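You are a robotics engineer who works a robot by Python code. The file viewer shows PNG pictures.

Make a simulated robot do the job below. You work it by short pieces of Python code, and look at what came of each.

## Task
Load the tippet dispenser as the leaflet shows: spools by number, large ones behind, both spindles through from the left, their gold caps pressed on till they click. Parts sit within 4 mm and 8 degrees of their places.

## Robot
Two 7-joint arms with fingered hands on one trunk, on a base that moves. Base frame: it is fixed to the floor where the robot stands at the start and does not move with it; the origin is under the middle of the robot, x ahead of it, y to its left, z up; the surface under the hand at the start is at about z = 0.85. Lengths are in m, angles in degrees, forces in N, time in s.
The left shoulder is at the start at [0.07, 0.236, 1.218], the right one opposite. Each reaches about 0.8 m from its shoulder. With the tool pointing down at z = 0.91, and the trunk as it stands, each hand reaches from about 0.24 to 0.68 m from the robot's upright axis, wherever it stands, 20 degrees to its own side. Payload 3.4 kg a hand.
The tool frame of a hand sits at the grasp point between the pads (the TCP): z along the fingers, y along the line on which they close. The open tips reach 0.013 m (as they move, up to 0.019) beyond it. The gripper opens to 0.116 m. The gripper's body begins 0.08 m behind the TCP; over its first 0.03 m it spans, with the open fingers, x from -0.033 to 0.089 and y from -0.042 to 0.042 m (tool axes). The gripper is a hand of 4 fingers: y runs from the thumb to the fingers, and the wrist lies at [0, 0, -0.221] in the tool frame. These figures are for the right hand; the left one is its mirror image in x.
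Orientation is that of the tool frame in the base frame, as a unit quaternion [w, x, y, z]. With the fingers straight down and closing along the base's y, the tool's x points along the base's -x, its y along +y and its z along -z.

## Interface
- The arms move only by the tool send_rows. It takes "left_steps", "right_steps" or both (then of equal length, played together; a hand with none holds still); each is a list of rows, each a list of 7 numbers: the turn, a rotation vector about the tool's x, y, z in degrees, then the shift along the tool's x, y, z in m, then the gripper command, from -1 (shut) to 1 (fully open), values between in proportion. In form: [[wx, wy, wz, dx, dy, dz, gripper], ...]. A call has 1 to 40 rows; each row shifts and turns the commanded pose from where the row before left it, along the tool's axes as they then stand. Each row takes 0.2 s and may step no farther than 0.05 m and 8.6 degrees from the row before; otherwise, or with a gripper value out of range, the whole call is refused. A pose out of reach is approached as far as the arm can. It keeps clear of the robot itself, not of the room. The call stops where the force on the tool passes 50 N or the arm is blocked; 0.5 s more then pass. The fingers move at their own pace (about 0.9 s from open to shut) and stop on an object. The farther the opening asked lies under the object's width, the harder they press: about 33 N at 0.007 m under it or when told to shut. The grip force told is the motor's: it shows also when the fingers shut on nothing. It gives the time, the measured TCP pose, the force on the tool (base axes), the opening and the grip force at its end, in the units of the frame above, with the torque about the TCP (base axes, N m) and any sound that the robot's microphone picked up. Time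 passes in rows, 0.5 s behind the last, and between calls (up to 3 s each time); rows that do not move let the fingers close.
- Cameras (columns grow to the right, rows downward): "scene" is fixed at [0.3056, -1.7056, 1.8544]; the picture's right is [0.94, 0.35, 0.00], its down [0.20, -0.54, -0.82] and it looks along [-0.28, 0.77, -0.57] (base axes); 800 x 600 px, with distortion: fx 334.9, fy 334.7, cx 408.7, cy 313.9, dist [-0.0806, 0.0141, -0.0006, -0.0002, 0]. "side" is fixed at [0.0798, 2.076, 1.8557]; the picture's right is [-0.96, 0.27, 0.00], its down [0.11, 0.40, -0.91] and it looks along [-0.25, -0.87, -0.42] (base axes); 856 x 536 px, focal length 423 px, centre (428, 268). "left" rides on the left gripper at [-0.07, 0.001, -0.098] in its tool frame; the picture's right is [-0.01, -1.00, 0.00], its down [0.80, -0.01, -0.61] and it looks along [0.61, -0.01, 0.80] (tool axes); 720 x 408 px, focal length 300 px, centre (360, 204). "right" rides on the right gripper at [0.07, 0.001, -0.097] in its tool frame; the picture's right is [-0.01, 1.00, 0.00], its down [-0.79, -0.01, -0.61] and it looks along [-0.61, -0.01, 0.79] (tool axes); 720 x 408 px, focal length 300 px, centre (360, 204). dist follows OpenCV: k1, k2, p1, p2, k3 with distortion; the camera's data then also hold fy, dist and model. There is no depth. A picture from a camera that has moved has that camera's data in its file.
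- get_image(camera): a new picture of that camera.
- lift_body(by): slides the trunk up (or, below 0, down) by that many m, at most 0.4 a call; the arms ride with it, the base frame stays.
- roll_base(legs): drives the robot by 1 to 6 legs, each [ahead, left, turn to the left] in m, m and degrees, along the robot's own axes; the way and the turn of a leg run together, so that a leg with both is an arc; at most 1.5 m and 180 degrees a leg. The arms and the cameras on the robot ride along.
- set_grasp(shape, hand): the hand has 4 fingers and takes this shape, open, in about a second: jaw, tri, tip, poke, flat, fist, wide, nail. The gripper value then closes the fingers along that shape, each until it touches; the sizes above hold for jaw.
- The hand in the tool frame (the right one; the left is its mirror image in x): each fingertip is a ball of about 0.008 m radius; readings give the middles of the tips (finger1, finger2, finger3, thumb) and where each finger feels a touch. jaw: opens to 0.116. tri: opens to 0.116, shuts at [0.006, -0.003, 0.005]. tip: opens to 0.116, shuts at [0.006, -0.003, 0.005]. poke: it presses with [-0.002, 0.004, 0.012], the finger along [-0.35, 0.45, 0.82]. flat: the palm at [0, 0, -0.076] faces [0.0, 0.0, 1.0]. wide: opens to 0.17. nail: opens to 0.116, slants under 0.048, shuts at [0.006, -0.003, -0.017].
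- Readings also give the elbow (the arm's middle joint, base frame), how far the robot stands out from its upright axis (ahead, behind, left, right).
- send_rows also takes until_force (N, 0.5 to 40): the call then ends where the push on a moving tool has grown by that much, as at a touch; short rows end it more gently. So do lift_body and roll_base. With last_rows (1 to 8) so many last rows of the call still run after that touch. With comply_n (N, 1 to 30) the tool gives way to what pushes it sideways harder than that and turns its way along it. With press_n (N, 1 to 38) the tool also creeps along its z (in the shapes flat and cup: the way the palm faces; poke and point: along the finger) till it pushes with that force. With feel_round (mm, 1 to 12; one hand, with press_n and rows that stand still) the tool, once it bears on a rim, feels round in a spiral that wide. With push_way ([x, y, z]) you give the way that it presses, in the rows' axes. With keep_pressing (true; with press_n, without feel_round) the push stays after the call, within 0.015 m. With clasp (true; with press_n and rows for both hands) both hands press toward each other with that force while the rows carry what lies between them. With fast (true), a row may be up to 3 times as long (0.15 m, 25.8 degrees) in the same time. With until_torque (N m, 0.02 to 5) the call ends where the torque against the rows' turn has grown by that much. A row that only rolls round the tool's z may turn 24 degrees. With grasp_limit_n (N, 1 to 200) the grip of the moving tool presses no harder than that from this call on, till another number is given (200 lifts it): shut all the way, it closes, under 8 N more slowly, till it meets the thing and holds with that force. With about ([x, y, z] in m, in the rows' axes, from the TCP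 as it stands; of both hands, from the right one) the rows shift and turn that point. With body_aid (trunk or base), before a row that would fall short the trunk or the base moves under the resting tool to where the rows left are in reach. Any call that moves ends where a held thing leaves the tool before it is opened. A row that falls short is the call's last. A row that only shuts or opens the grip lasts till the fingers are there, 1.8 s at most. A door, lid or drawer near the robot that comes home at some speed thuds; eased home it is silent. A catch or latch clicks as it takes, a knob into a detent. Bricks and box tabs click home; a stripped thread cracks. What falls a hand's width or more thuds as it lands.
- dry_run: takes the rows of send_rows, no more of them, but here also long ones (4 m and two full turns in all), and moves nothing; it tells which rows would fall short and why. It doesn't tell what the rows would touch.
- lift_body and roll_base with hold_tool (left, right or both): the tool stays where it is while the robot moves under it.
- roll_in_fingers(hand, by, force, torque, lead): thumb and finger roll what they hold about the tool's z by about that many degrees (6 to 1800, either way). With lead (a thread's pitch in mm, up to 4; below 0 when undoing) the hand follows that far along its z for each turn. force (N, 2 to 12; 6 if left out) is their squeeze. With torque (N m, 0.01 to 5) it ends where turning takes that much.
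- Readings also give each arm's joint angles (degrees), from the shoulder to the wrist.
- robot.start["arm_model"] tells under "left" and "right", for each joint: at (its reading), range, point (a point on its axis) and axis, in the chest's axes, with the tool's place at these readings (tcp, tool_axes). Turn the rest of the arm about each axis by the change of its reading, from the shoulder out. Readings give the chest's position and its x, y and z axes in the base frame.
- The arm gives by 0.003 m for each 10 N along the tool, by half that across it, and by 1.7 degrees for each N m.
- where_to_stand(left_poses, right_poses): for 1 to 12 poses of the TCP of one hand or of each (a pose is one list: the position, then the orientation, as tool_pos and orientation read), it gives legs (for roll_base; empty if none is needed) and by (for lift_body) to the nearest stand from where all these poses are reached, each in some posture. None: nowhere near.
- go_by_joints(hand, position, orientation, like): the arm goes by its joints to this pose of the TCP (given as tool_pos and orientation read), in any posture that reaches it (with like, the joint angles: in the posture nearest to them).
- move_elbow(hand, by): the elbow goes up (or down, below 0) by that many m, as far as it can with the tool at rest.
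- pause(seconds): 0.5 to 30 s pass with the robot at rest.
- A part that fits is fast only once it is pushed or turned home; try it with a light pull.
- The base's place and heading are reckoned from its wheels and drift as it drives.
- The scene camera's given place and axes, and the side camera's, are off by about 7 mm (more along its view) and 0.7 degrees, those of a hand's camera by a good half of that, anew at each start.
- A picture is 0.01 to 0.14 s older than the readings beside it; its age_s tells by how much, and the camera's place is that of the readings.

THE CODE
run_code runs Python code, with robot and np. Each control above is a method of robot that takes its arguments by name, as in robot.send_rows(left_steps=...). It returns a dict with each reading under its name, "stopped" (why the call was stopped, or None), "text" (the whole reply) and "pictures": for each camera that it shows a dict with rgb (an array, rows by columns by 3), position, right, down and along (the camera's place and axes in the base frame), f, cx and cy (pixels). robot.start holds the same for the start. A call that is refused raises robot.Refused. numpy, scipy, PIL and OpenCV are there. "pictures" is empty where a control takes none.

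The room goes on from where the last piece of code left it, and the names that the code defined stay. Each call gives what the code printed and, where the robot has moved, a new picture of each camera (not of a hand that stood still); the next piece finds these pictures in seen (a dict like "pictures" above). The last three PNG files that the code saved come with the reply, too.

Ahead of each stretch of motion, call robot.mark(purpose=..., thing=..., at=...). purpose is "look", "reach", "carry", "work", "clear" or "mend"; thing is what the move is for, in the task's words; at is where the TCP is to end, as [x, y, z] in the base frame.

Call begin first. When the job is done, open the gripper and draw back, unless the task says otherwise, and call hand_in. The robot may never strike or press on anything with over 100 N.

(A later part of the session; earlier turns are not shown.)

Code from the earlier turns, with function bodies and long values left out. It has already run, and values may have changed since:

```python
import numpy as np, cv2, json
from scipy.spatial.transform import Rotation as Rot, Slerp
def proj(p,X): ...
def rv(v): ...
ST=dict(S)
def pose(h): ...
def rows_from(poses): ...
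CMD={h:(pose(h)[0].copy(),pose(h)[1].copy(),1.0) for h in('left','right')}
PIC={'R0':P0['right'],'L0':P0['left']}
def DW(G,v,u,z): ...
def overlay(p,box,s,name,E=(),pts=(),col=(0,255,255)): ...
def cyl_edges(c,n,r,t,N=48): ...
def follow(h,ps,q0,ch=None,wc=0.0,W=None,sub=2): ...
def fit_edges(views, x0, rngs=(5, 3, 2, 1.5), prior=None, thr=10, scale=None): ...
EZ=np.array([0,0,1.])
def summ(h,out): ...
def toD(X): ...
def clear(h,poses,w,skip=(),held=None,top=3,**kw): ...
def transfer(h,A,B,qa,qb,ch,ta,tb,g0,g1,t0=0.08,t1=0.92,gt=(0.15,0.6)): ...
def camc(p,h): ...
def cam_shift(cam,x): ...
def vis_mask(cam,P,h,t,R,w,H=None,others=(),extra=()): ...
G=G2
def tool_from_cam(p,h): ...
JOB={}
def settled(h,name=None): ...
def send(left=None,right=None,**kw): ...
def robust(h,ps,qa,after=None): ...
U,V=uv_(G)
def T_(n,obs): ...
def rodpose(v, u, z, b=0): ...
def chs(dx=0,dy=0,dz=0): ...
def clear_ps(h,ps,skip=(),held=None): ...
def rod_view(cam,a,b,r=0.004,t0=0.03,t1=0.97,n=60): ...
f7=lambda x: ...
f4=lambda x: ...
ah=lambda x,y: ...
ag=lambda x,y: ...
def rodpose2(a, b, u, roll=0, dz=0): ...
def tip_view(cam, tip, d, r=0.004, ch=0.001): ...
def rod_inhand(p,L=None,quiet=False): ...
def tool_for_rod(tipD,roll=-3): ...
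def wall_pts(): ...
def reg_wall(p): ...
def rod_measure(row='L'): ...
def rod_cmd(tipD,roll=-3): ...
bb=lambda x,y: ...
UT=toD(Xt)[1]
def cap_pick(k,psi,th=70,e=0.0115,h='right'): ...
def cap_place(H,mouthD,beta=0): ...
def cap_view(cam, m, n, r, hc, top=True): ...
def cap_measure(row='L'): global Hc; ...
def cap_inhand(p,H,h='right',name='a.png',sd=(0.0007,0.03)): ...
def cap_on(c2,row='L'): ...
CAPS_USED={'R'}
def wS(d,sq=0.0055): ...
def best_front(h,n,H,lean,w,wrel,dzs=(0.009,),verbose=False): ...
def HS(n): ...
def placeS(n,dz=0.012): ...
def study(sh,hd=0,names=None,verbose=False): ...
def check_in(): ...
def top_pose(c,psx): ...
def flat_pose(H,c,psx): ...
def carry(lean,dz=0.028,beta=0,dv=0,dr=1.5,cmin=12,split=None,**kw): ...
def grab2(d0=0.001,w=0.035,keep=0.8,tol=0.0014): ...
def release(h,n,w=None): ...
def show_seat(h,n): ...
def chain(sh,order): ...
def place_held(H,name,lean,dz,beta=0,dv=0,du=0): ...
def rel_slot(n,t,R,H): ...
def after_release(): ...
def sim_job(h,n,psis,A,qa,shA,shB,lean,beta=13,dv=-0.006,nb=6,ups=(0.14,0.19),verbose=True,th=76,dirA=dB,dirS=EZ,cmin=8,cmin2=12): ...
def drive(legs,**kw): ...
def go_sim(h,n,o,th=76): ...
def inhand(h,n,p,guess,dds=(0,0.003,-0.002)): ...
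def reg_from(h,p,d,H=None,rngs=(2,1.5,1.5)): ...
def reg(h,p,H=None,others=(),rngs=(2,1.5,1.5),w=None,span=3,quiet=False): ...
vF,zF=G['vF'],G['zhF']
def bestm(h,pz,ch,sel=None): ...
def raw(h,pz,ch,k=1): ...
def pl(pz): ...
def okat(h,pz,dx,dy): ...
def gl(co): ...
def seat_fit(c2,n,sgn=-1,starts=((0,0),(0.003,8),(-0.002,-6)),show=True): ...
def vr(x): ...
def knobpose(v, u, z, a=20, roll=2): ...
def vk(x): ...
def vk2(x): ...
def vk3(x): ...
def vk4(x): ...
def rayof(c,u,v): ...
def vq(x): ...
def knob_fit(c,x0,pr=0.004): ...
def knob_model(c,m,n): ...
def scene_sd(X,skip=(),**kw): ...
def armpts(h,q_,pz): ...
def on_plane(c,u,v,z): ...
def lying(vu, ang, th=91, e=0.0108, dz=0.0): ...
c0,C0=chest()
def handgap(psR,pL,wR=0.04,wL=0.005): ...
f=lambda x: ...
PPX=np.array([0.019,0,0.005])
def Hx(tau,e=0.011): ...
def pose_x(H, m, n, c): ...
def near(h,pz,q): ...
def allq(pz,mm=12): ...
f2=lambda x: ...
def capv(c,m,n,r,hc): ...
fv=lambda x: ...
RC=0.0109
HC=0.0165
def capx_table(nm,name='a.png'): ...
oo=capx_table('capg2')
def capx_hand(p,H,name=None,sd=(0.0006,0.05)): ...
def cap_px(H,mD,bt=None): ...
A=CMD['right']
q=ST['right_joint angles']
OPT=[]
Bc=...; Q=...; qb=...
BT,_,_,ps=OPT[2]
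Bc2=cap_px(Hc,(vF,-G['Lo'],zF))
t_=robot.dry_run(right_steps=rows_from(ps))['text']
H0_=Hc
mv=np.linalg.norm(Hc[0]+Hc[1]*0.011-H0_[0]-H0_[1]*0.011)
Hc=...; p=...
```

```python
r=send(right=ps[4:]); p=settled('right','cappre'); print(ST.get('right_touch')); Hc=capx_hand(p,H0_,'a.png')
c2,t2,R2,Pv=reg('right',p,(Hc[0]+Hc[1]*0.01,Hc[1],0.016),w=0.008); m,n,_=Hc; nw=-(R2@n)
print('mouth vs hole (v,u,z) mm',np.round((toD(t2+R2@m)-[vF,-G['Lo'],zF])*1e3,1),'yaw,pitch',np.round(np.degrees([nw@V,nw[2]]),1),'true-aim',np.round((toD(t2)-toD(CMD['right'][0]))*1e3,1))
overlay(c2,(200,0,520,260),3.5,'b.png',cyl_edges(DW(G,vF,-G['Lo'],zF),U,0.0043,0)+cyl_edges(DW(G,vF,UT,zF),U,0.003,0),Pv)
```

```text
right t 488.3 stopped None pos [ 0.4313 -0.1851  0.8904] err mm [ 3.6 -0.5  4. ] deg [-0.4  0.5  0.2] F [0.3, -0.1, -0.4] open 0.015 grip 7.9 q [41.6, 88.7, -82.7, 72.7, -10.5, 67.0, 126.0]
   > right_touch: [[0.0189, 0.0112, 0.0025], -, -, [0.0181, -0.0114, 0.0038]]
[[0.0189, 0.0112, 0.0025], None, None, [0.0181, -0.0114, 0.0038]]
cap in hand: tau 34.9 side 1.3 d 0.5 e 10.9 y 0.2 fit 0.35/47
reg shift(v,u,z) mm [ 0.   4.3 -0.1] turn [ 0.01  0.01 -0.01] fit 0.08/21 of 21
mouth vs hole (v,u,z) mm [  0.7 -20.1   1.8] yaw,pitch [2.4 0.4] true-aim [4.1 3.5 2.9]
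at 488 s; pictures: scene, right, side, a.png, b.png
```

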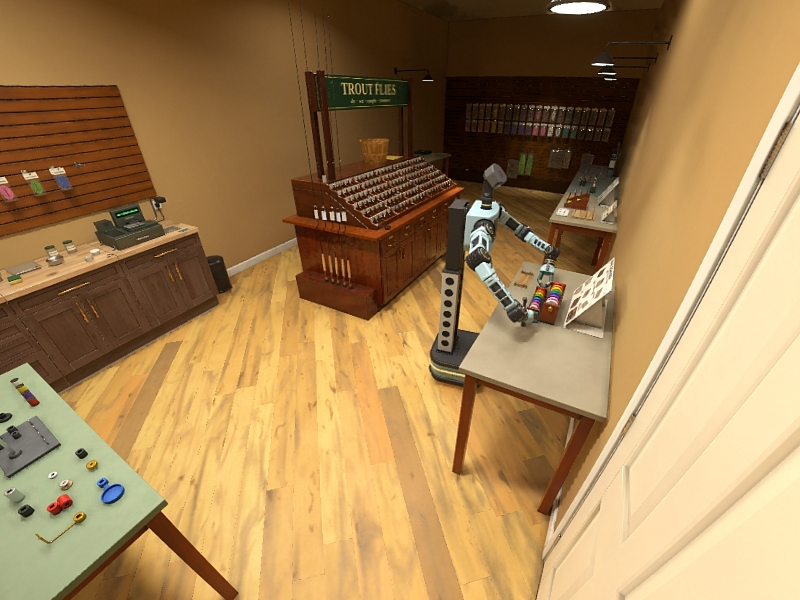

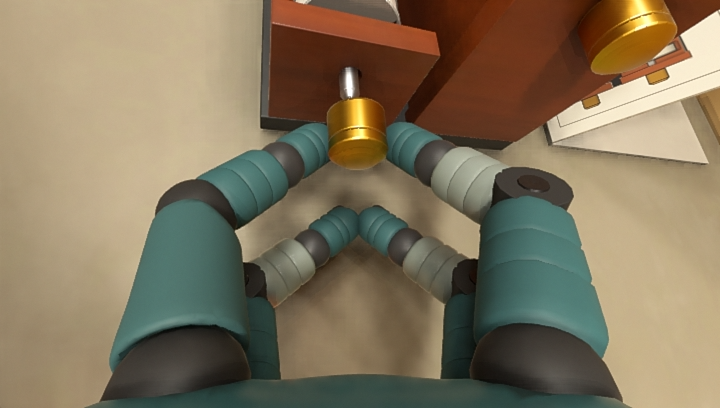

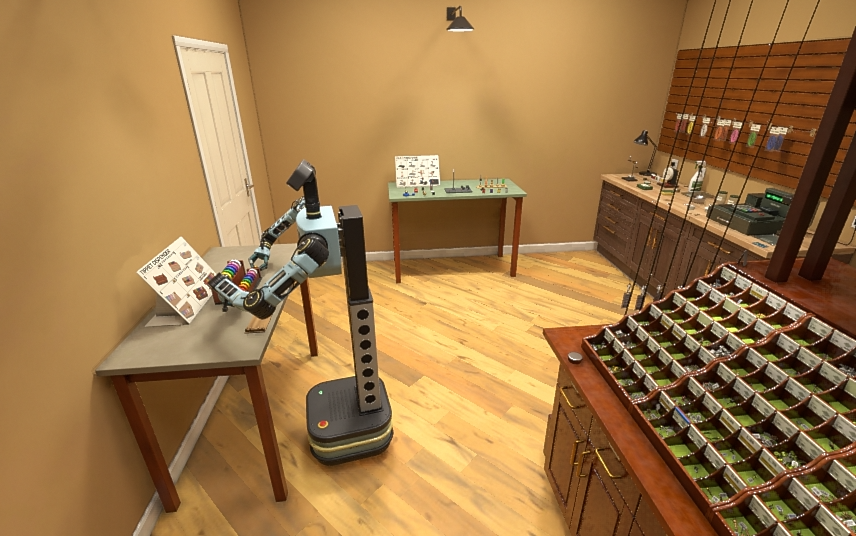

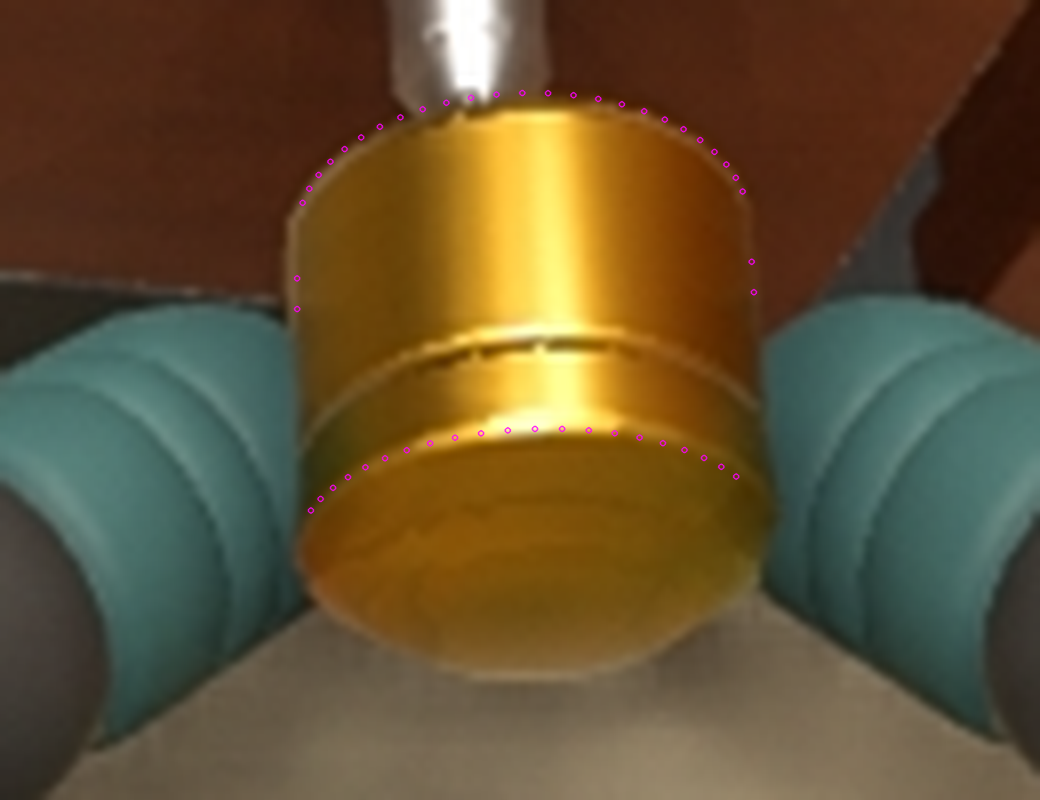

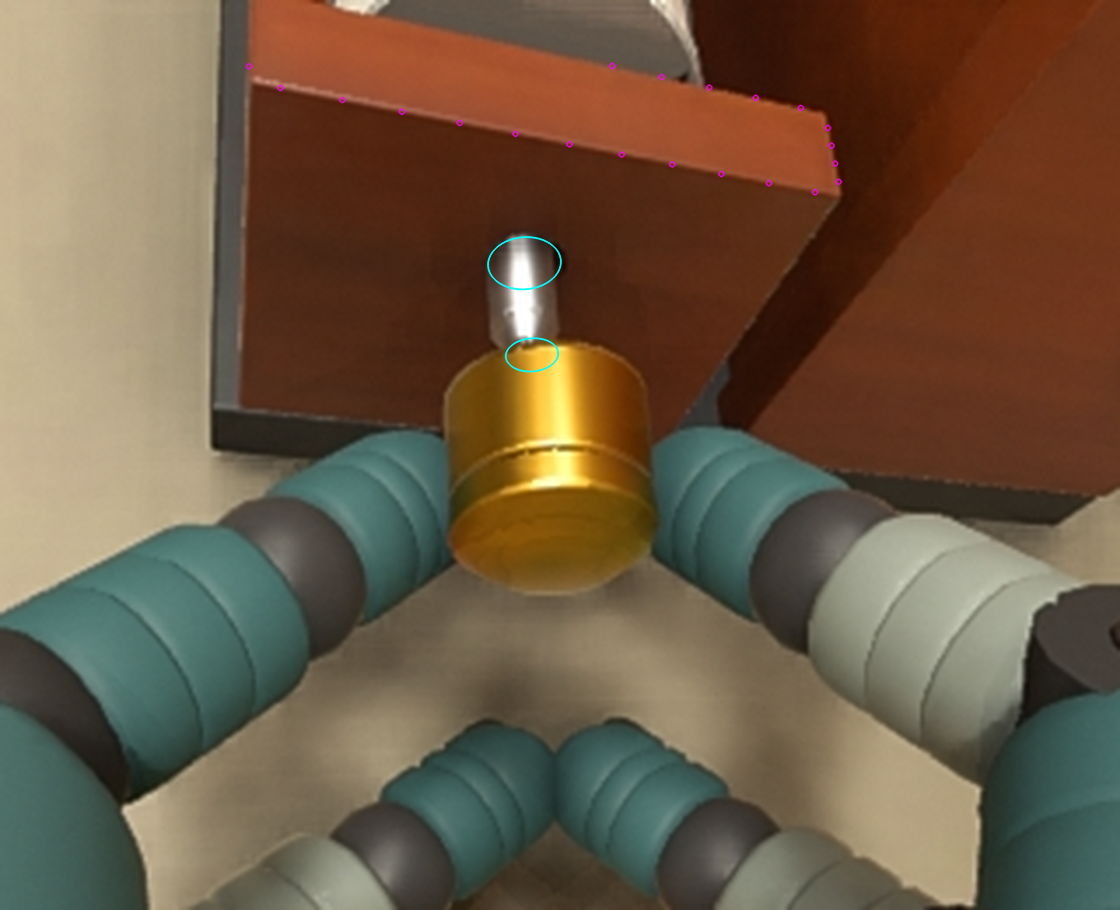

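```python
def wall_pts_r():
    P=[];T=[]
    def seg(a,b,n):
        a,b=DW(G,*a),DW(G,*b); t=np.linspace(0.04,0.96,n); P.append(a+(b-a)*t[:,None]); T.append(np.tile((b-a)/np.linalg.norm(b-a),(n,1)))
    Lo,Li=-G['Lo'],-G['Li']
    for s in(-1,1):
        seg((s*G['hwR'],Lo,0.862),(s*G['hwR'],Lo,G['zwR']),30); seg((vF+s*G['hwF'],Lo,0.862),(vF+s*G['hwF'],Lo,G['zwF']),22); seg((vF+s*G['hwF'],Lo,G['zwF']),(vF+s*G['hwF'],Li,G['zwF']),6)
    for u in(Lo,Li): seg((vF-G['hwF'],u,G['zwF']),(vF+G['hwF'],u,G['zwF']),24)
    return np.vstack(P),np.vstack(T)
def reg_r(p,H,starts=((0,0,0),(0,0.003,0),(0,0,-0.003),(0,0.002,-0.002),(0,0.004,0.002))):
    cam=camc(p,'right'); t,R=tool_from_cam(p,'right'); P,T=wall_pts_r(); uv=proj(cam,P)
    ok=vis_mask(cam,P,'right',t,R,0.008,(H[0]+H[1]*0.01,H[1],0.014),())&(uv[:,1]>3)&(uv[:,0]>3)&(uv[:,0]<716)
    Pd=toD(P); ok&=~((np.abs(Pd[:,0]+G['hwR'])<1e-4)&(Pd[:,2]<0.885))&~((Pd[:,0]>0)&(Pd[:,2]>0.905))
    P,T=P[ok],T[ok]; best=None
    for s in starts:
        d=V*s[0]+U*s[1]+EZ*s[2]
        x,e,N,_=fit_edges([lambda x:(cam_shift(cam,x),P,T,np.ones(len(P),bool))],np.r_[d,0,0,0],rngs=(4,3,2,1.5),thr=5,prior=lambda y:np.r_[y[:3]/0.004,y[3:]/0.15]*0.5,scale=np.r_[[1e-3]*3,[0.3]*3]); sc=N*(1-0.6*e)
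        if best is None or sc>best[0]: best=(sc,x,e,N)
    _,x,e,N=best; c2=cam_shift(cam,x); Rr=rv(x[3:]); t2=c2['position']+Rr@(t-cam['position']); R2=Rr@R
    print('reg shift',np.round((toD(t2)-toD(t))*1e3,1),np.round(x[3:],2),'%.2f/%d of %d'%(e,N,len(P))); return c2,t2,R2,P
def capx_measure(H,fit=True):
    p=settled('right','cappre')
    if fit: H=capx_hand(p,H,'a.png',sd=(0.0008,0.08))
    c2,t2,R2,Pv=reg_r(p,H); m,n,_=H; nw=-(R2@n); JOB.update(t2=t2,R2=R2)
    print('mouth vs hole (v,u,z) mm',np.round((toD(t2+R2@m)-[vF,-G['Lo'],zF])*1e3,1),'yaw,pitch',np.round(np.degrees([nw@V,nw[2]]),1),'true-aim',np.round((toD(t2)-toD(CMD['right'][0]))*1e3,1))
    overlay(c2,(240,0,560,220),3.5,'b.png',cyl_edges(DW(G,vF,-G['Lo'],zF),U,0.0043,0)+cyl_edges(DW(G,vF,UT,zF),U,0.003,0)+cyl_edges(t2+R2@(m+n*HC/2),R2@n,RC,HC),Pv); return H
m_,n_,_=Hc; n_=n_+[0,0.02,0]; n_/=np.linalg.norm(n_); Hc=capx_measure((m_+n_*0.0004-[0,0.0004,0],n_,RC))
```

```text
cap in hand: tau 34.3 side 1.1 d 0.9 e 10.6 y 0.2 fit 0.24/47
reg shift [-0.5  4.   0.1] [-0.17  0.11 -0.13] 0.12/107 of 109
mouth vs hole (v,u,z) mm [  0.2 -20.6   2.2] yaw,pitch [ 2.8 -0.3] true-aim [3.6 3.2 3.2]
at 488 s; pictures: a.png, b.png
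```

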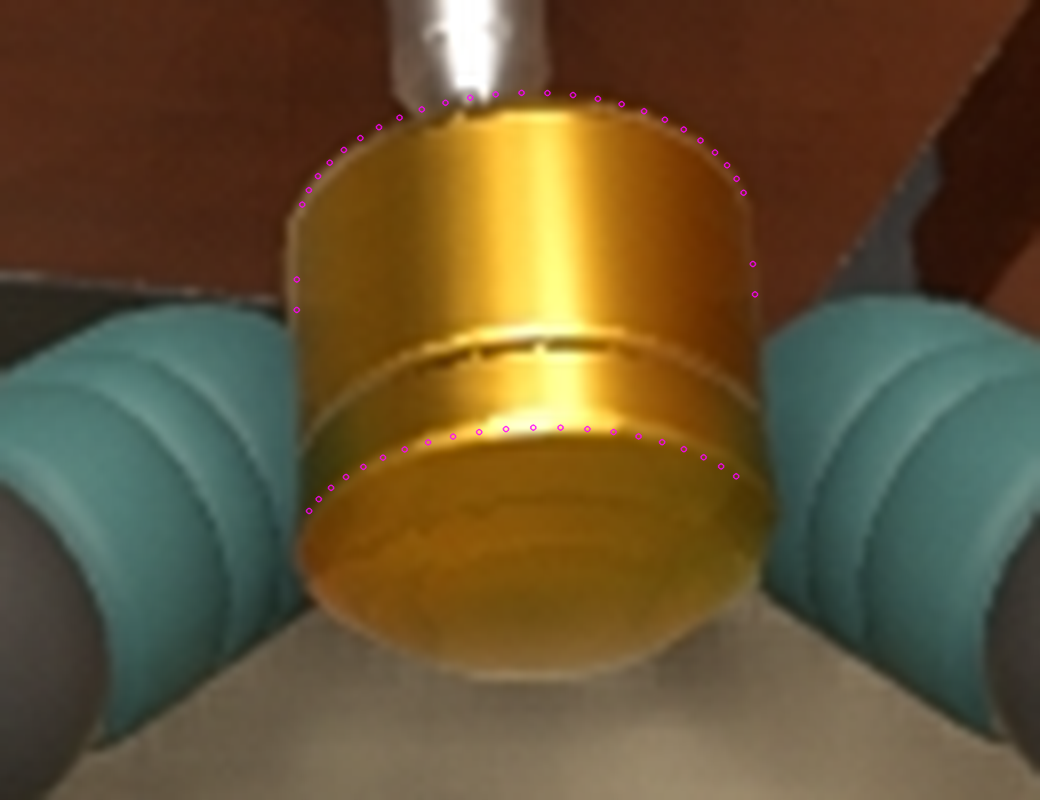

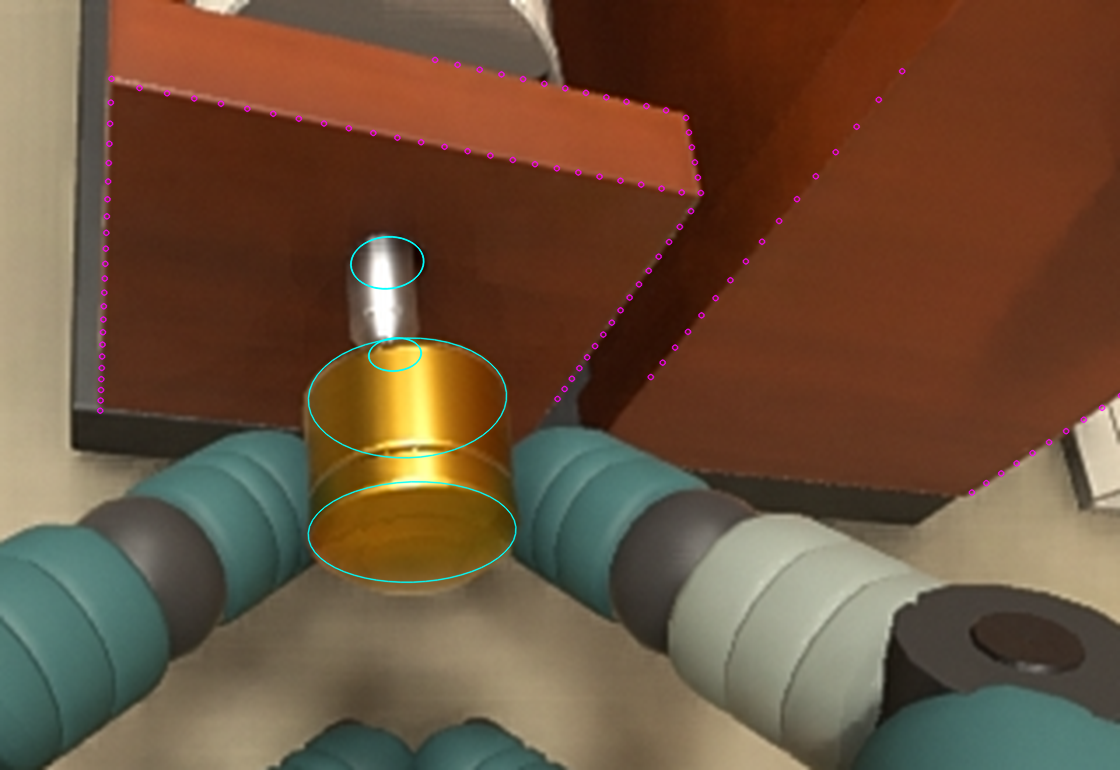

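```python
AL=CMD['left']; psL=[AL]+[(AL[0]-U*s,AL[1],AL[2]) for s in (0.005,0.009,0.012,0.014,0.016,0.018,0.020)]
robot.mark(purpose='work',thing='knob of the front spindle',at=psL[-2][0].tolist()); r=send(left=psL,until_force=3)
print('left pair u',toD(pose('left')[0]+pose('left')[1]@PPX),ST.get('left_touch'))
def cap_cmd(H,mD):
    p_,R_,g_=CMD['right']; B=cap_px(H,mD); return B[0]-(JOB['t2']-p_),(R_@JOB['R2'].T)@B[1],g_
m_,n_,_=Hc; c_=m_+n_*0.011; n_=n_*[1,0,1]+[0,np.radians(1.9),0]; n_/=np.linalg.norm(n_); f_=np.array([1.,0,0])-n_*n_[0]; f_/=np.linalg.norm(f_); Hc=(c_-f_*0.0003-n_*0.011,n_,RC)
B=cap_cmd(Hc,(vF-0.0006,UT-0.003,zF-0.0002)); A=CMD['right']; print(np.round((toD(B[0])-toD(A[0]))*1e3,1),np.degrees(Rot.from_matrix(B[1]@A[1].T).as_rotvec()))
robot.mark(purpose='carry',thing='gold cap',at=B[0].tolist()); r=send(right=[A,B]); Hc2=capx_measure(Hc)
t2,R2=JOB['t2'],JOB['R2']; print('with my own in-hand pose',np.round((toD(t2+R2@Hc[0])-[vF,-G['Lo'],zF])*1e3,1))
```

```text
left t 490.1 stopped stopped in row 6 (left hand): the force on the tool changed by as much as was asked; the commanded pose now lies on the row's line, as far along as the tool got pos [0.4885 0.1621 0.8932] err mm [1.7 6.7 1.1] deg [ 0.  -0.4  0.1] F [1.1, 1.7, -0.5] open 0.0 grip 33.0 q [52.4, 16.4, -69.3, 83.4, -100.0, 61.8, 42.4]
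   > right_touch: [[0.0192, 0.0112, 0.0026], -, -, [0.018, -0.0115, 0.0029]]
left pair u [-0.0812  0.1528  0.9015] None
[-0.1  5.1 -2.4] [0.7746 1.0424 2.0926]
right t 490.8 stopped None pos [ 0.4323 -0.1804  0.8869] err mm [ 3.9 -0.9  2.9] deg [-0.5  0.2  0.2] F [1.4, 0.9, -0.3] open 0.015 grip 7.9 q [41.9, 86.6, -82.4, 70.3, -12.2, 69.6, 126.8]
   > right_touch: [[0.0188, 0.0109, 0.0034], -, -, [0.018, -0.0115, 0.0038]]
cap in hand: tau 31.0 side 1.2 d 4.4 e 7.2 y 0.3 fit 0.28/46
reg shift [-0.   7.4 -3.8] [ 0.52 -1.24 -1.38] 0.15/104 of 111
mouth vs hole (v,u,z) mm [  0.9 -15.7  -1.2] yaw,pitch [ 3.  -1.9] true-aim [ 5.8  6.6 -1.3]
with my own in-hand pose [  1.9 -12.5  -4.3]
at 491 s; pictures: scene, right, left, side, a.png, b.png
```

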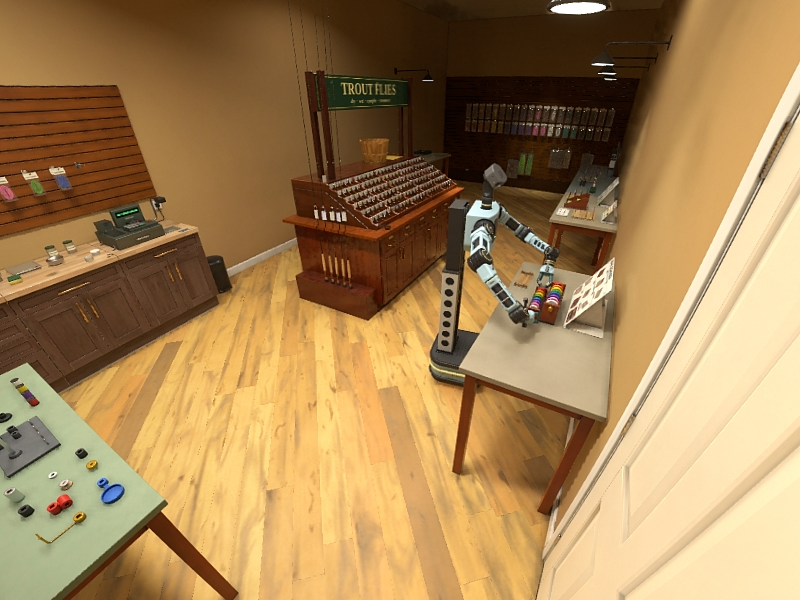

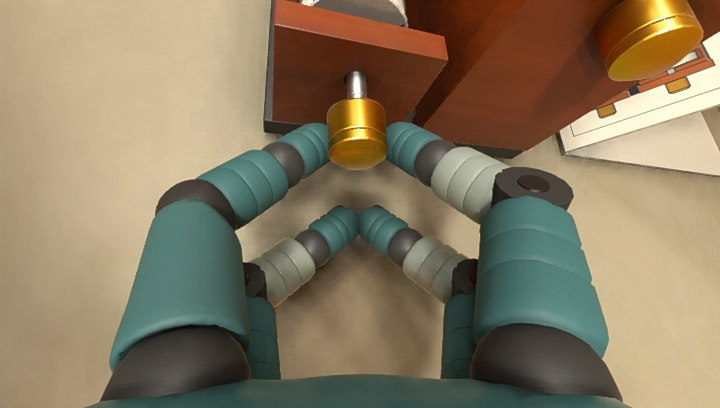

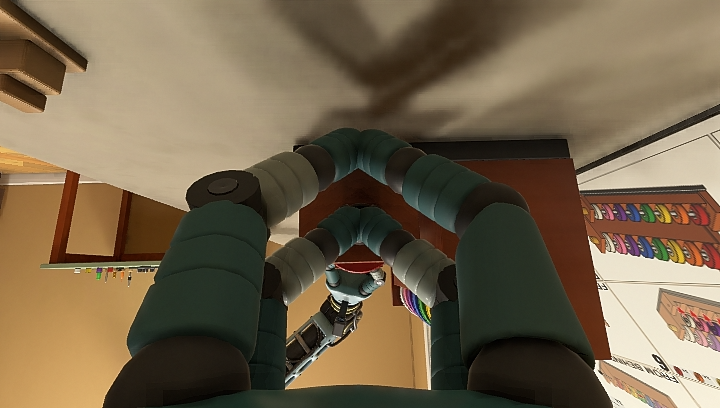

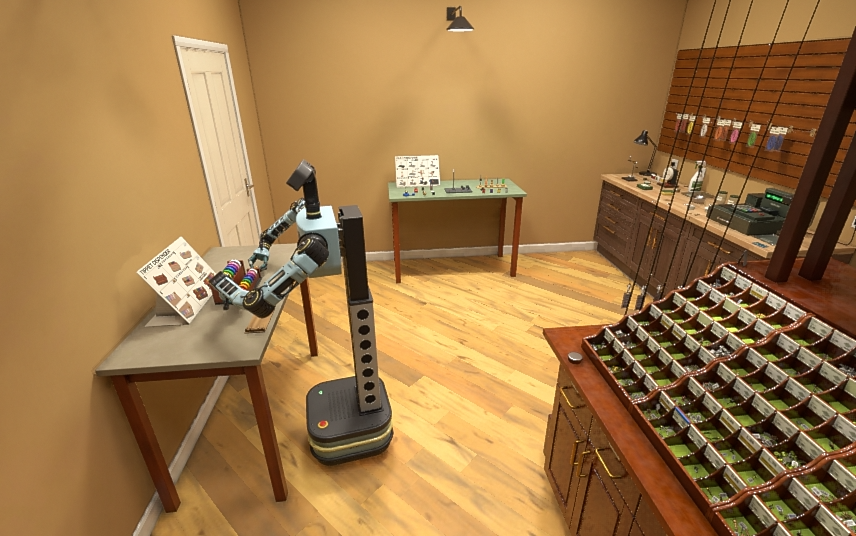

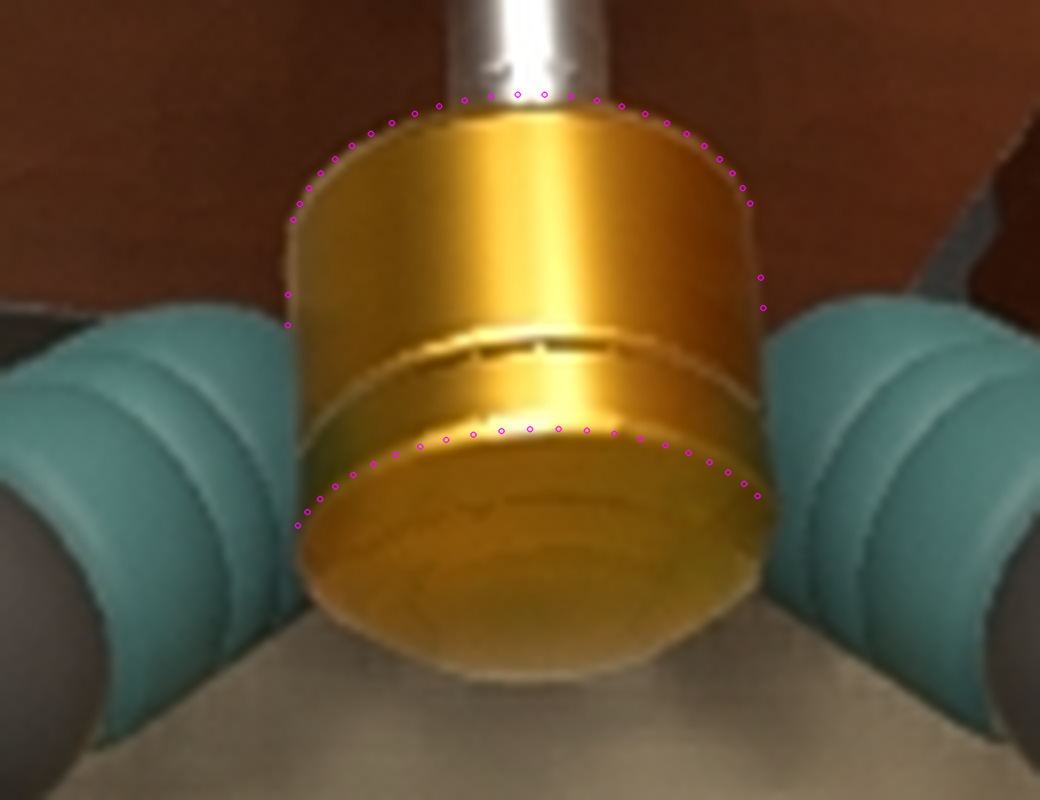

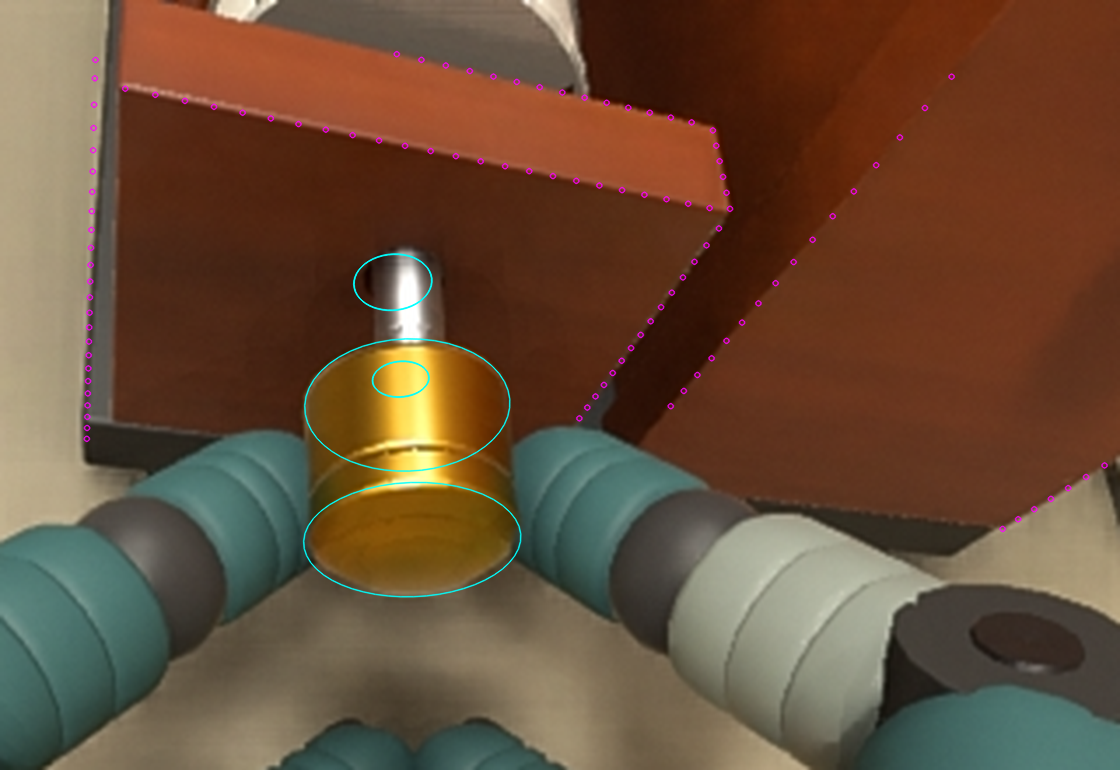

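```python
print(toD(CMD['left'][0]),toD(pose('left')[0]))
def reg_r(p,H,d0=(-0.0005,0.004,0.0)):
    cam=camc(p,'right'); t,R=tool_from_cam(p,'right'); P,T=wall_pts_r(); uv=proj(cam,P)
    ok=vis_mask(cam,P,'right',t,R,0.008,(H[0]+H[1]*0.01,H[1],0.014),())&(uv[:,1]>8)&(uv[:,0]>3)&(uv[:,0]<716)
    Pd=toD(P); ok&=~((np.abs(Pd[:,0]+G['hwR'])<1e-4)&(Pd[:,2]<0.885))&~((Pd[:,0]>0)&(Pd[:,2]>0.905))
    P,T=P[ok],T[ok]; best=None; D0=V*d0[0]+U*d0[1]+EZ*d0[2]
    for s in ((0,0,0),(0.001,0,0),(-0.001,0,0),(-0.002,0,0),(0,0.001,0),(0,-0.001,0),(-0.001,0.001,0),(-0.001,-0.001,0)):
        d=D0+V*s[0]+U*s[1]+EZ*s[2]
        x,e,N,_=fit_edges([lambda x:(cam_shift(cam,x),P,T,np.ones(len(P),bool))],np.r_[d,0,0,0],rngs=(2.5,2,1.5),thr=5,prior=lambda y:np.r_[(y[:3]-D0)/0.002,y[3:]/0.1]*0.5,scale=np.r_[[1e-3]*3,[0.3]*3]); sc=N*(1-0.6*e)-3*np.sum(x[3:]**2)/0.09
        if best is None or sc>best[0]: best=(sc,x,e,N)
    _,x,e,N=best; c2=cam_shift(cam,x); Rr=rv(x[3:]); t2=c2['position']+Rr@(t-cam['position']); R2=Rr@R
    print('reg shift',np.round((toD(t2)-toD(t))*1e3,1),np.round(x[3:],2),'%.2f/%d of %d'%(e,N,len(P))); return c2,t2,R2,P
_=capx_measure(Hc,fit=False)
```

```text
[-0.0809  0.1706  0.8932] [-0.0811  0.1707  0.8935]
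reg shift [-1.9  3.1  0. ] [-0.3   0.12 -0.06] 0.11/109 of 111
mouth vs hole (v,u,z) mm [ -0.3 -16.6  -0.9] yaw,pitch [ 0.  -0.1] true-aim [4.  2.3 2.5]
at 491 s; pictures: b.png
```

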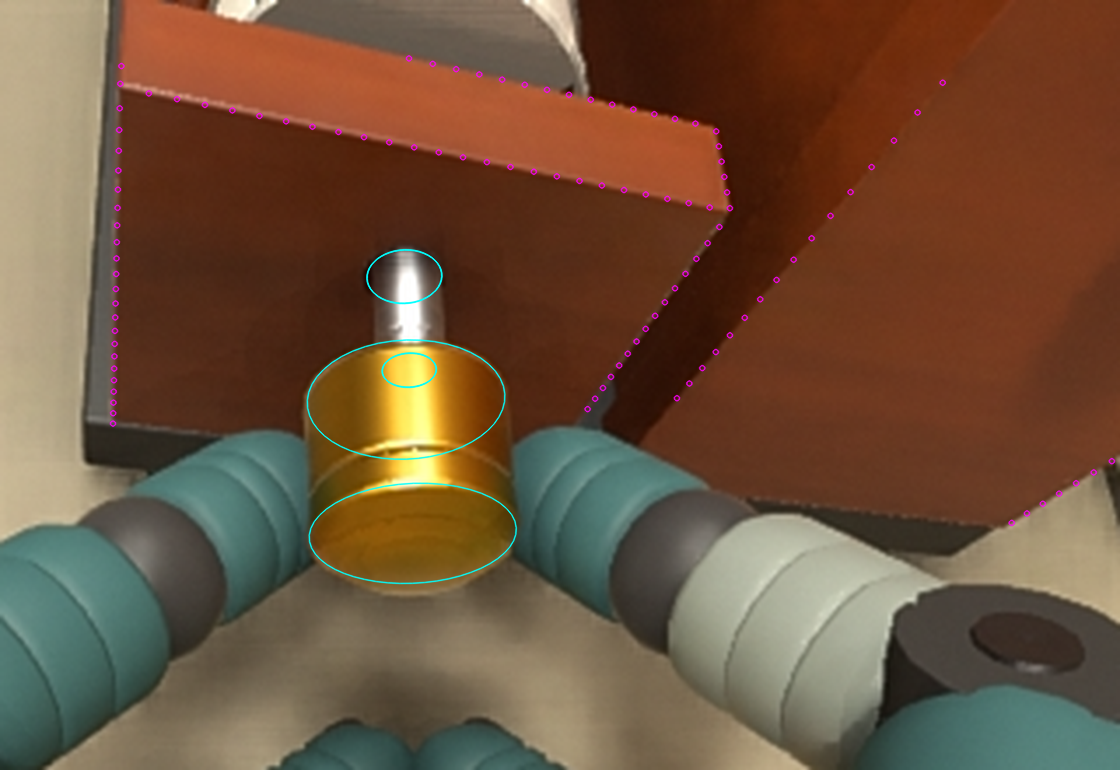

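```python
A=CMD['right']; P0=A[0]+EZ*0.0003+V*0.0002
ps=[A]+[(P0+U*s,A[1],A[2]) for s in (0.003,0.0055,0.0075,0.009)]
robot.mark(purpose='work',thing='gold cap',at=(P0+U*0.016).tolist()); r=send(right=ps,until_force=3); print('left',ST['left_force'])
_=capx_measure(Hc,fit=False); _=capx_hand(PIC['cappre'],Hc,'a.png')
```

```text
right t 492.4 stopped stopped in row 4 (right hand): the force on the tool changed by as much as was asked; the commanded pose now lies on the row's line, as far along as the tool got pos [ 0.4331 -0.1741  0.8874] err mm [ 3.  -3.4  3.1] deg [-0.6  0.2  0.2] F [0.3, -0.7, -0.9] open 0.0149 grip 7.7 q [41.9, 87.1, -82.1, 72.3, -12.3, 68.2, 127.3]
   > right_touch: [[0.0185, 0.0109, 0.0031], -, -, [0.0181, -0.0095, 0.0033]]
left [0.5, 1.5, -0.4]
reg shift [1.  3.5 0. ] [-0.43  0.04 -0.06] 0.12/120 of 124
mouth vs hole (v,u,z) mm [-0.4 -9.4  0.2] yaw,pitch [ 0.  -0.1] true-aim [0.1 3.4 0.3]
cap in hand: tau 27.4 side 0.5 d 5.2 e 5.6 y 0.3 fit 0.23/47
at 492 s; pictures: scene, right, side, b.png, a.png
```

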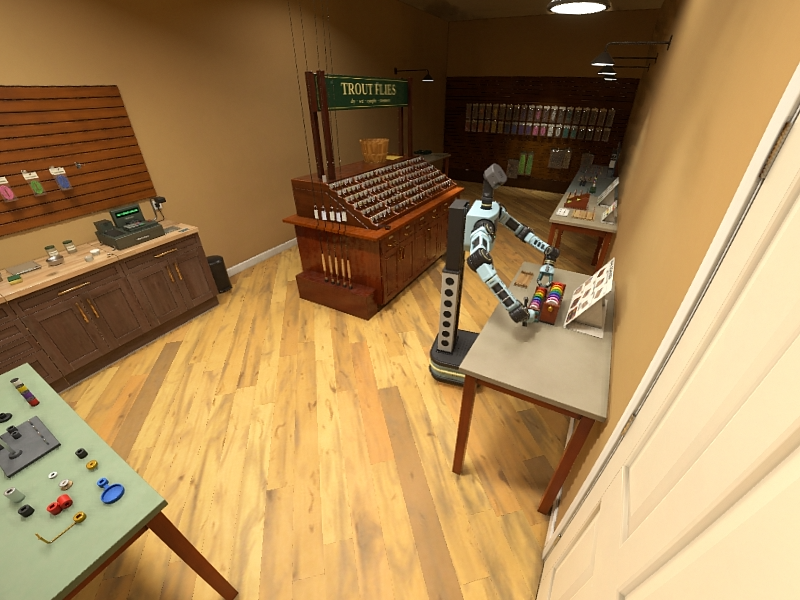

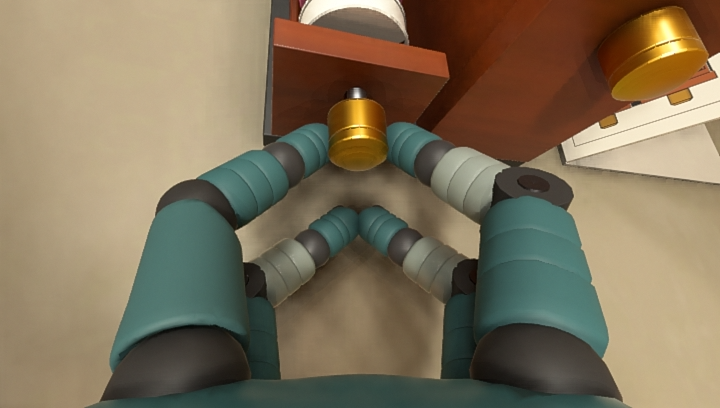

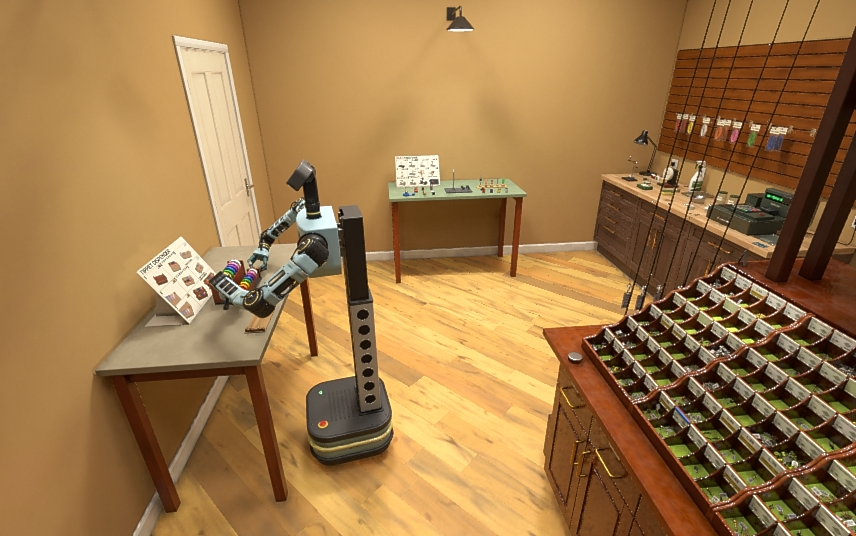

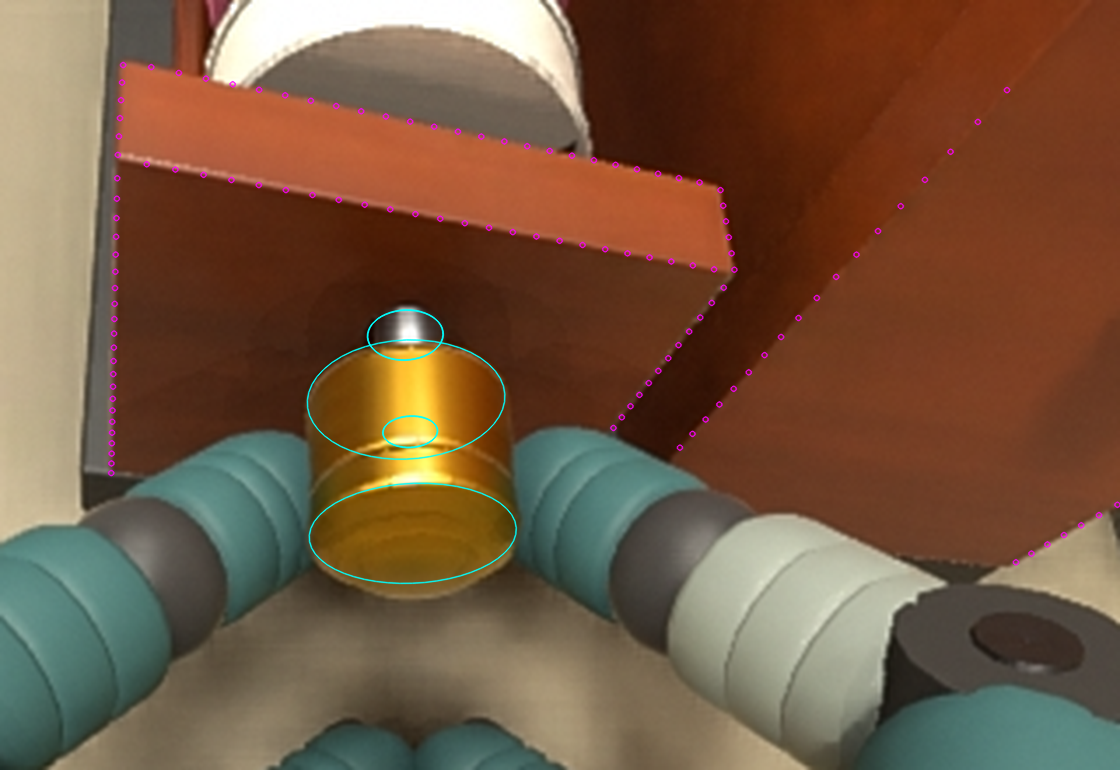

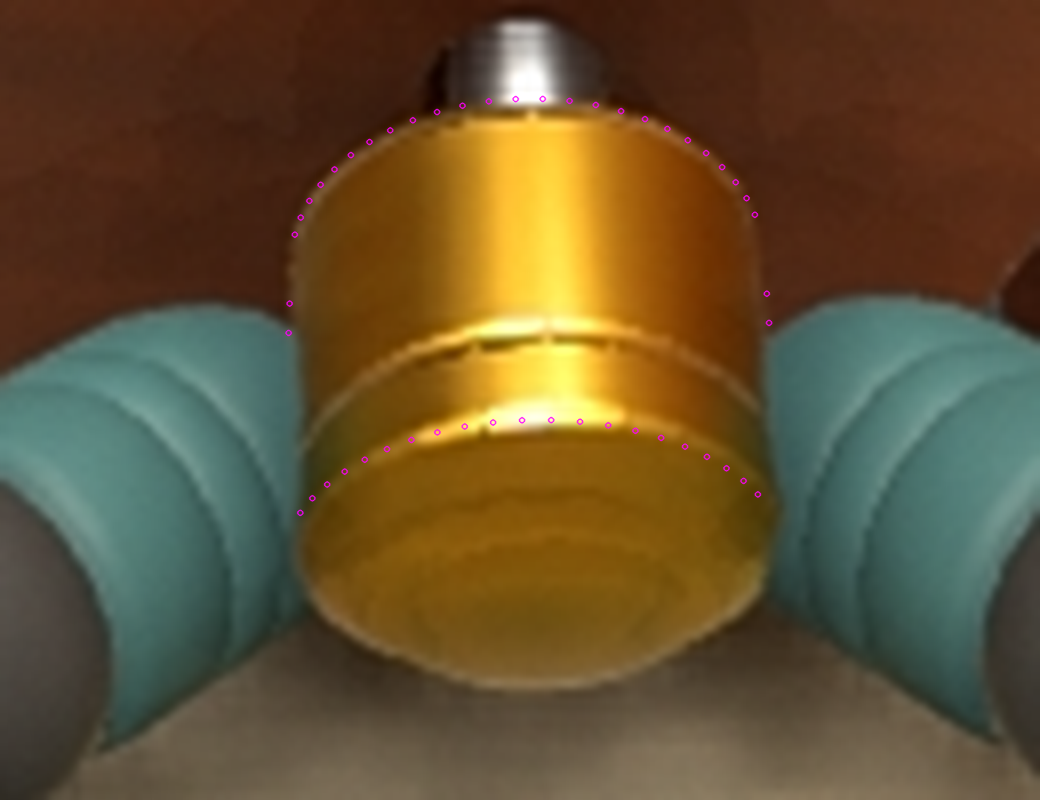

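```python
print(ST['right_fingertips'],ST['right_torque'])
p=PIC['cappre']; c2,t2,R2,Pv=reg_r(p,Hc)
def fr(c,top):
    def v(x):
        m=DW(G,x[0],-G['Lo']-x[1],G['zhR']+x[2]); a=cap_view(c,m,-U,x[3],x[4],False); ok=a[3].copy(); ok[:60]=False; ok[120:]=True
        rad=a[1][:60]-(m-U*x[4]); fac=((c['position']-a[1][:60])*rad).sum(1)/np.linalg.norm(c['position']-m)/x[3]
        if top: ok[:60]=fac>0.1
        return a[0],a[1],a[2],ok
    x,e,N,_=fit_edges([v],[0,0.0017,-0.0002,0.0108,0.0165],rngs=(5,3,2,1.5),thr=5,prior=lambda y:[y[0]/0.0003,(y[2]+0.0002)/0.0002]); print(np.round(x*1e3,2),round(e,2),N); return v(x)
vv=fr(c2,True); overlay(c2,(580,0,720,115),7,'a.png',[],vv[1][vv[3]])
po=PIC['capR_on']; co,_,_,_=reg('right',po,w=0.05); vv=fr(co,True); u,v=proj(co,DW(G,0,-0.14,G['zhR'])); overlay(co,(int(u-55),int(v-50),int(u+55),int(v+50)),8,'b.png',[],vv[1][vv[3]])
for nm in ('capnear2','capg2','capm','cappre'):
    im=PIC[nm]['rgb'].astype(float); out=[]
    for y in (116,120,123):
        row=im[y-1:y+2].mean(0); gR=np.abs(np.gradient(row,axis=0)).sum(1); o=[]
        for a,b in ((322,336),(379,393)):
            k=a+gR[a:b].argmax(); s=(gR[k-1]-gR[k+1])/(2*(gR[k-1]-2*gR[k]+gR[k+1])); o.append(k+s)
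        out.append((round(o[0],1),round(o[1],1),round(o[1]-o[0],1)))
    print(nm,[tuple(map(float,z)) for z in out])
```

```text
[[0.0192, 0.0155, 0.004], [-0.0199, 0.0058, 0.0012], [-0.0197, -0.0066, 0.001], [0.0177, -0.0166, 0.0054]] [0.01, 0.02, 0.01]
reg shift [1.  3.5 0. ] [-0.43  0.04 -0.06] 0.12/120 of 124
[-0.    1.06 -0.96 10.9  16.38] 0.27 60
reg shift(v,u,z) mm [0.2 0.6 0.1] turn [0.11 0.   0.03] fit 0.14/48 of 48
[ 0.23  1.73 -0.2  10.77 15.66] 0.19 61
capnear2 [(326.9, 382.2, 55.3), (326.9, 382.7, 55.8), (326.9, 383.2, 56.2)]
capg2 [(327.9, 385.6, 57.7), (329.0, 386.1, 57.1), (328.8, 386.5, 57.7)]
capm [(327.3, 385.2, 57.9), (327.7, 385.8, 58.2), (327.7, 386.2, 58.4)]
cappre [(327.0, 385.5, 58.5), (326.8, 385.9, 59.1), (326.9, 392.9, 66.0)]
at 492 s; pictures: a.png, b.png
```

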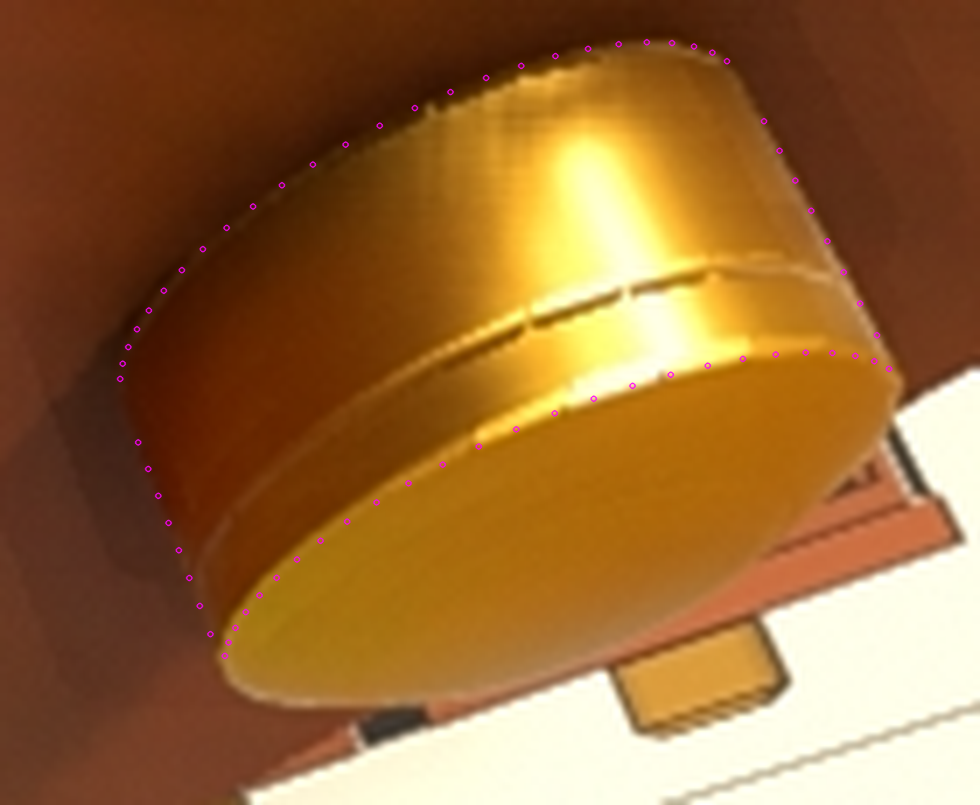

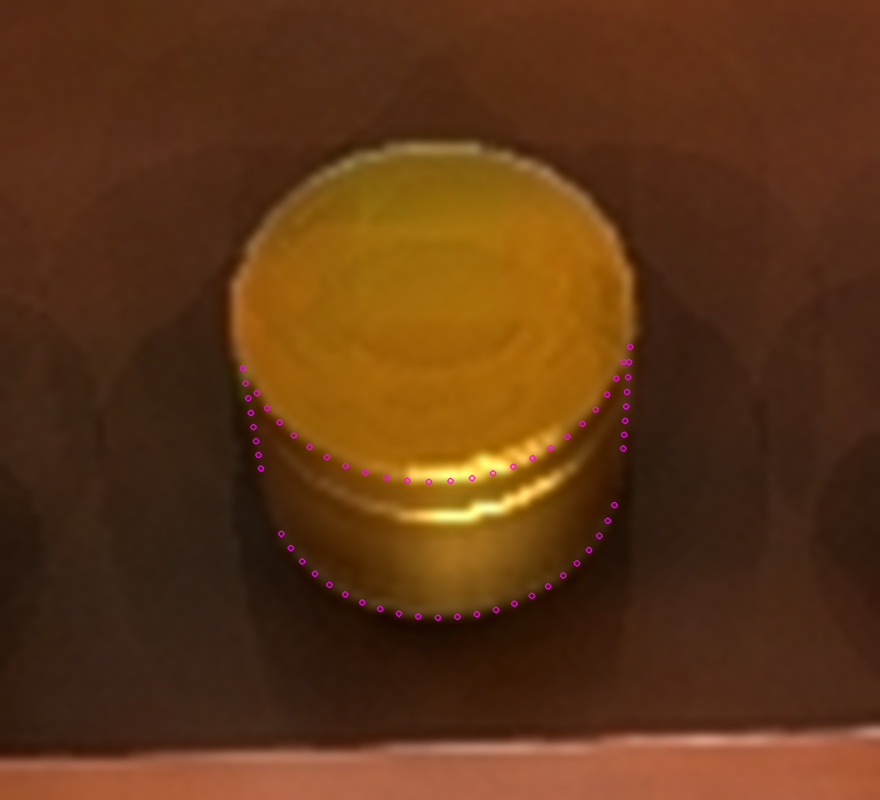

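```python
A=CMD['right']; ps=[A]+[(A[0]-EZ*z_+U*s,A[1],A[2]) for z_,s in ((0.0012,0.0),(0.002,0.001),(0.002,0.0025),(0.002,0.004),(0.002,0.005))]
r=send(right=ps,until_force=4); print('left',ST['left_force'],ST['right_torque'])
m_,n_,_=Hc; c_=m_+n_*0.011; f_=np.array([1.,0,0])-n_*n_[0]; f_/=np.linalg.norm(f_); Hc=(m_+f_*0.002+n_*0.0011,n_,RC)
_=capx_measure(Hc,fit=False); _=capx_hand(PIC['cappre'],Hc,'a.png')
```

```text
right t 493.8 stopped None pos [ 0.4343 -0.1688  0.8875] err mm [0.4 0.4 2.1] deg [ 0.1 -0.  -0.1] F [0.6, 0.0, -0.1] open 0.0149 grip 7.8 q [41.8, 87.1, -82.1, 73.4, -12.4, 67.1, 127.6]
   > right_touch: [[0.018, 0.0112, 0.003], -, -, [0.0186, -0.0099, 0.0034]]
left [0.2, 1.3, -0.6] [-0.02, 0.01, -0.01]
reg shift [-0.1  3.3 -0.1] [-0.46  0.08 -0.  ] 0.10/112 of 117
mouth vs hole (v,u,z) mm [-0.6 -4.8  0.6] yaw,pitch [ 0.  -0.1] true-aim [0.4 4.1 0.7]
cap in hand: tau 29.2 side 0.8 d 4.2 e 7.0 y 0.4 fit 0.26/49
at 494 s; pictures: scene, right, side, b.png, a.png
```

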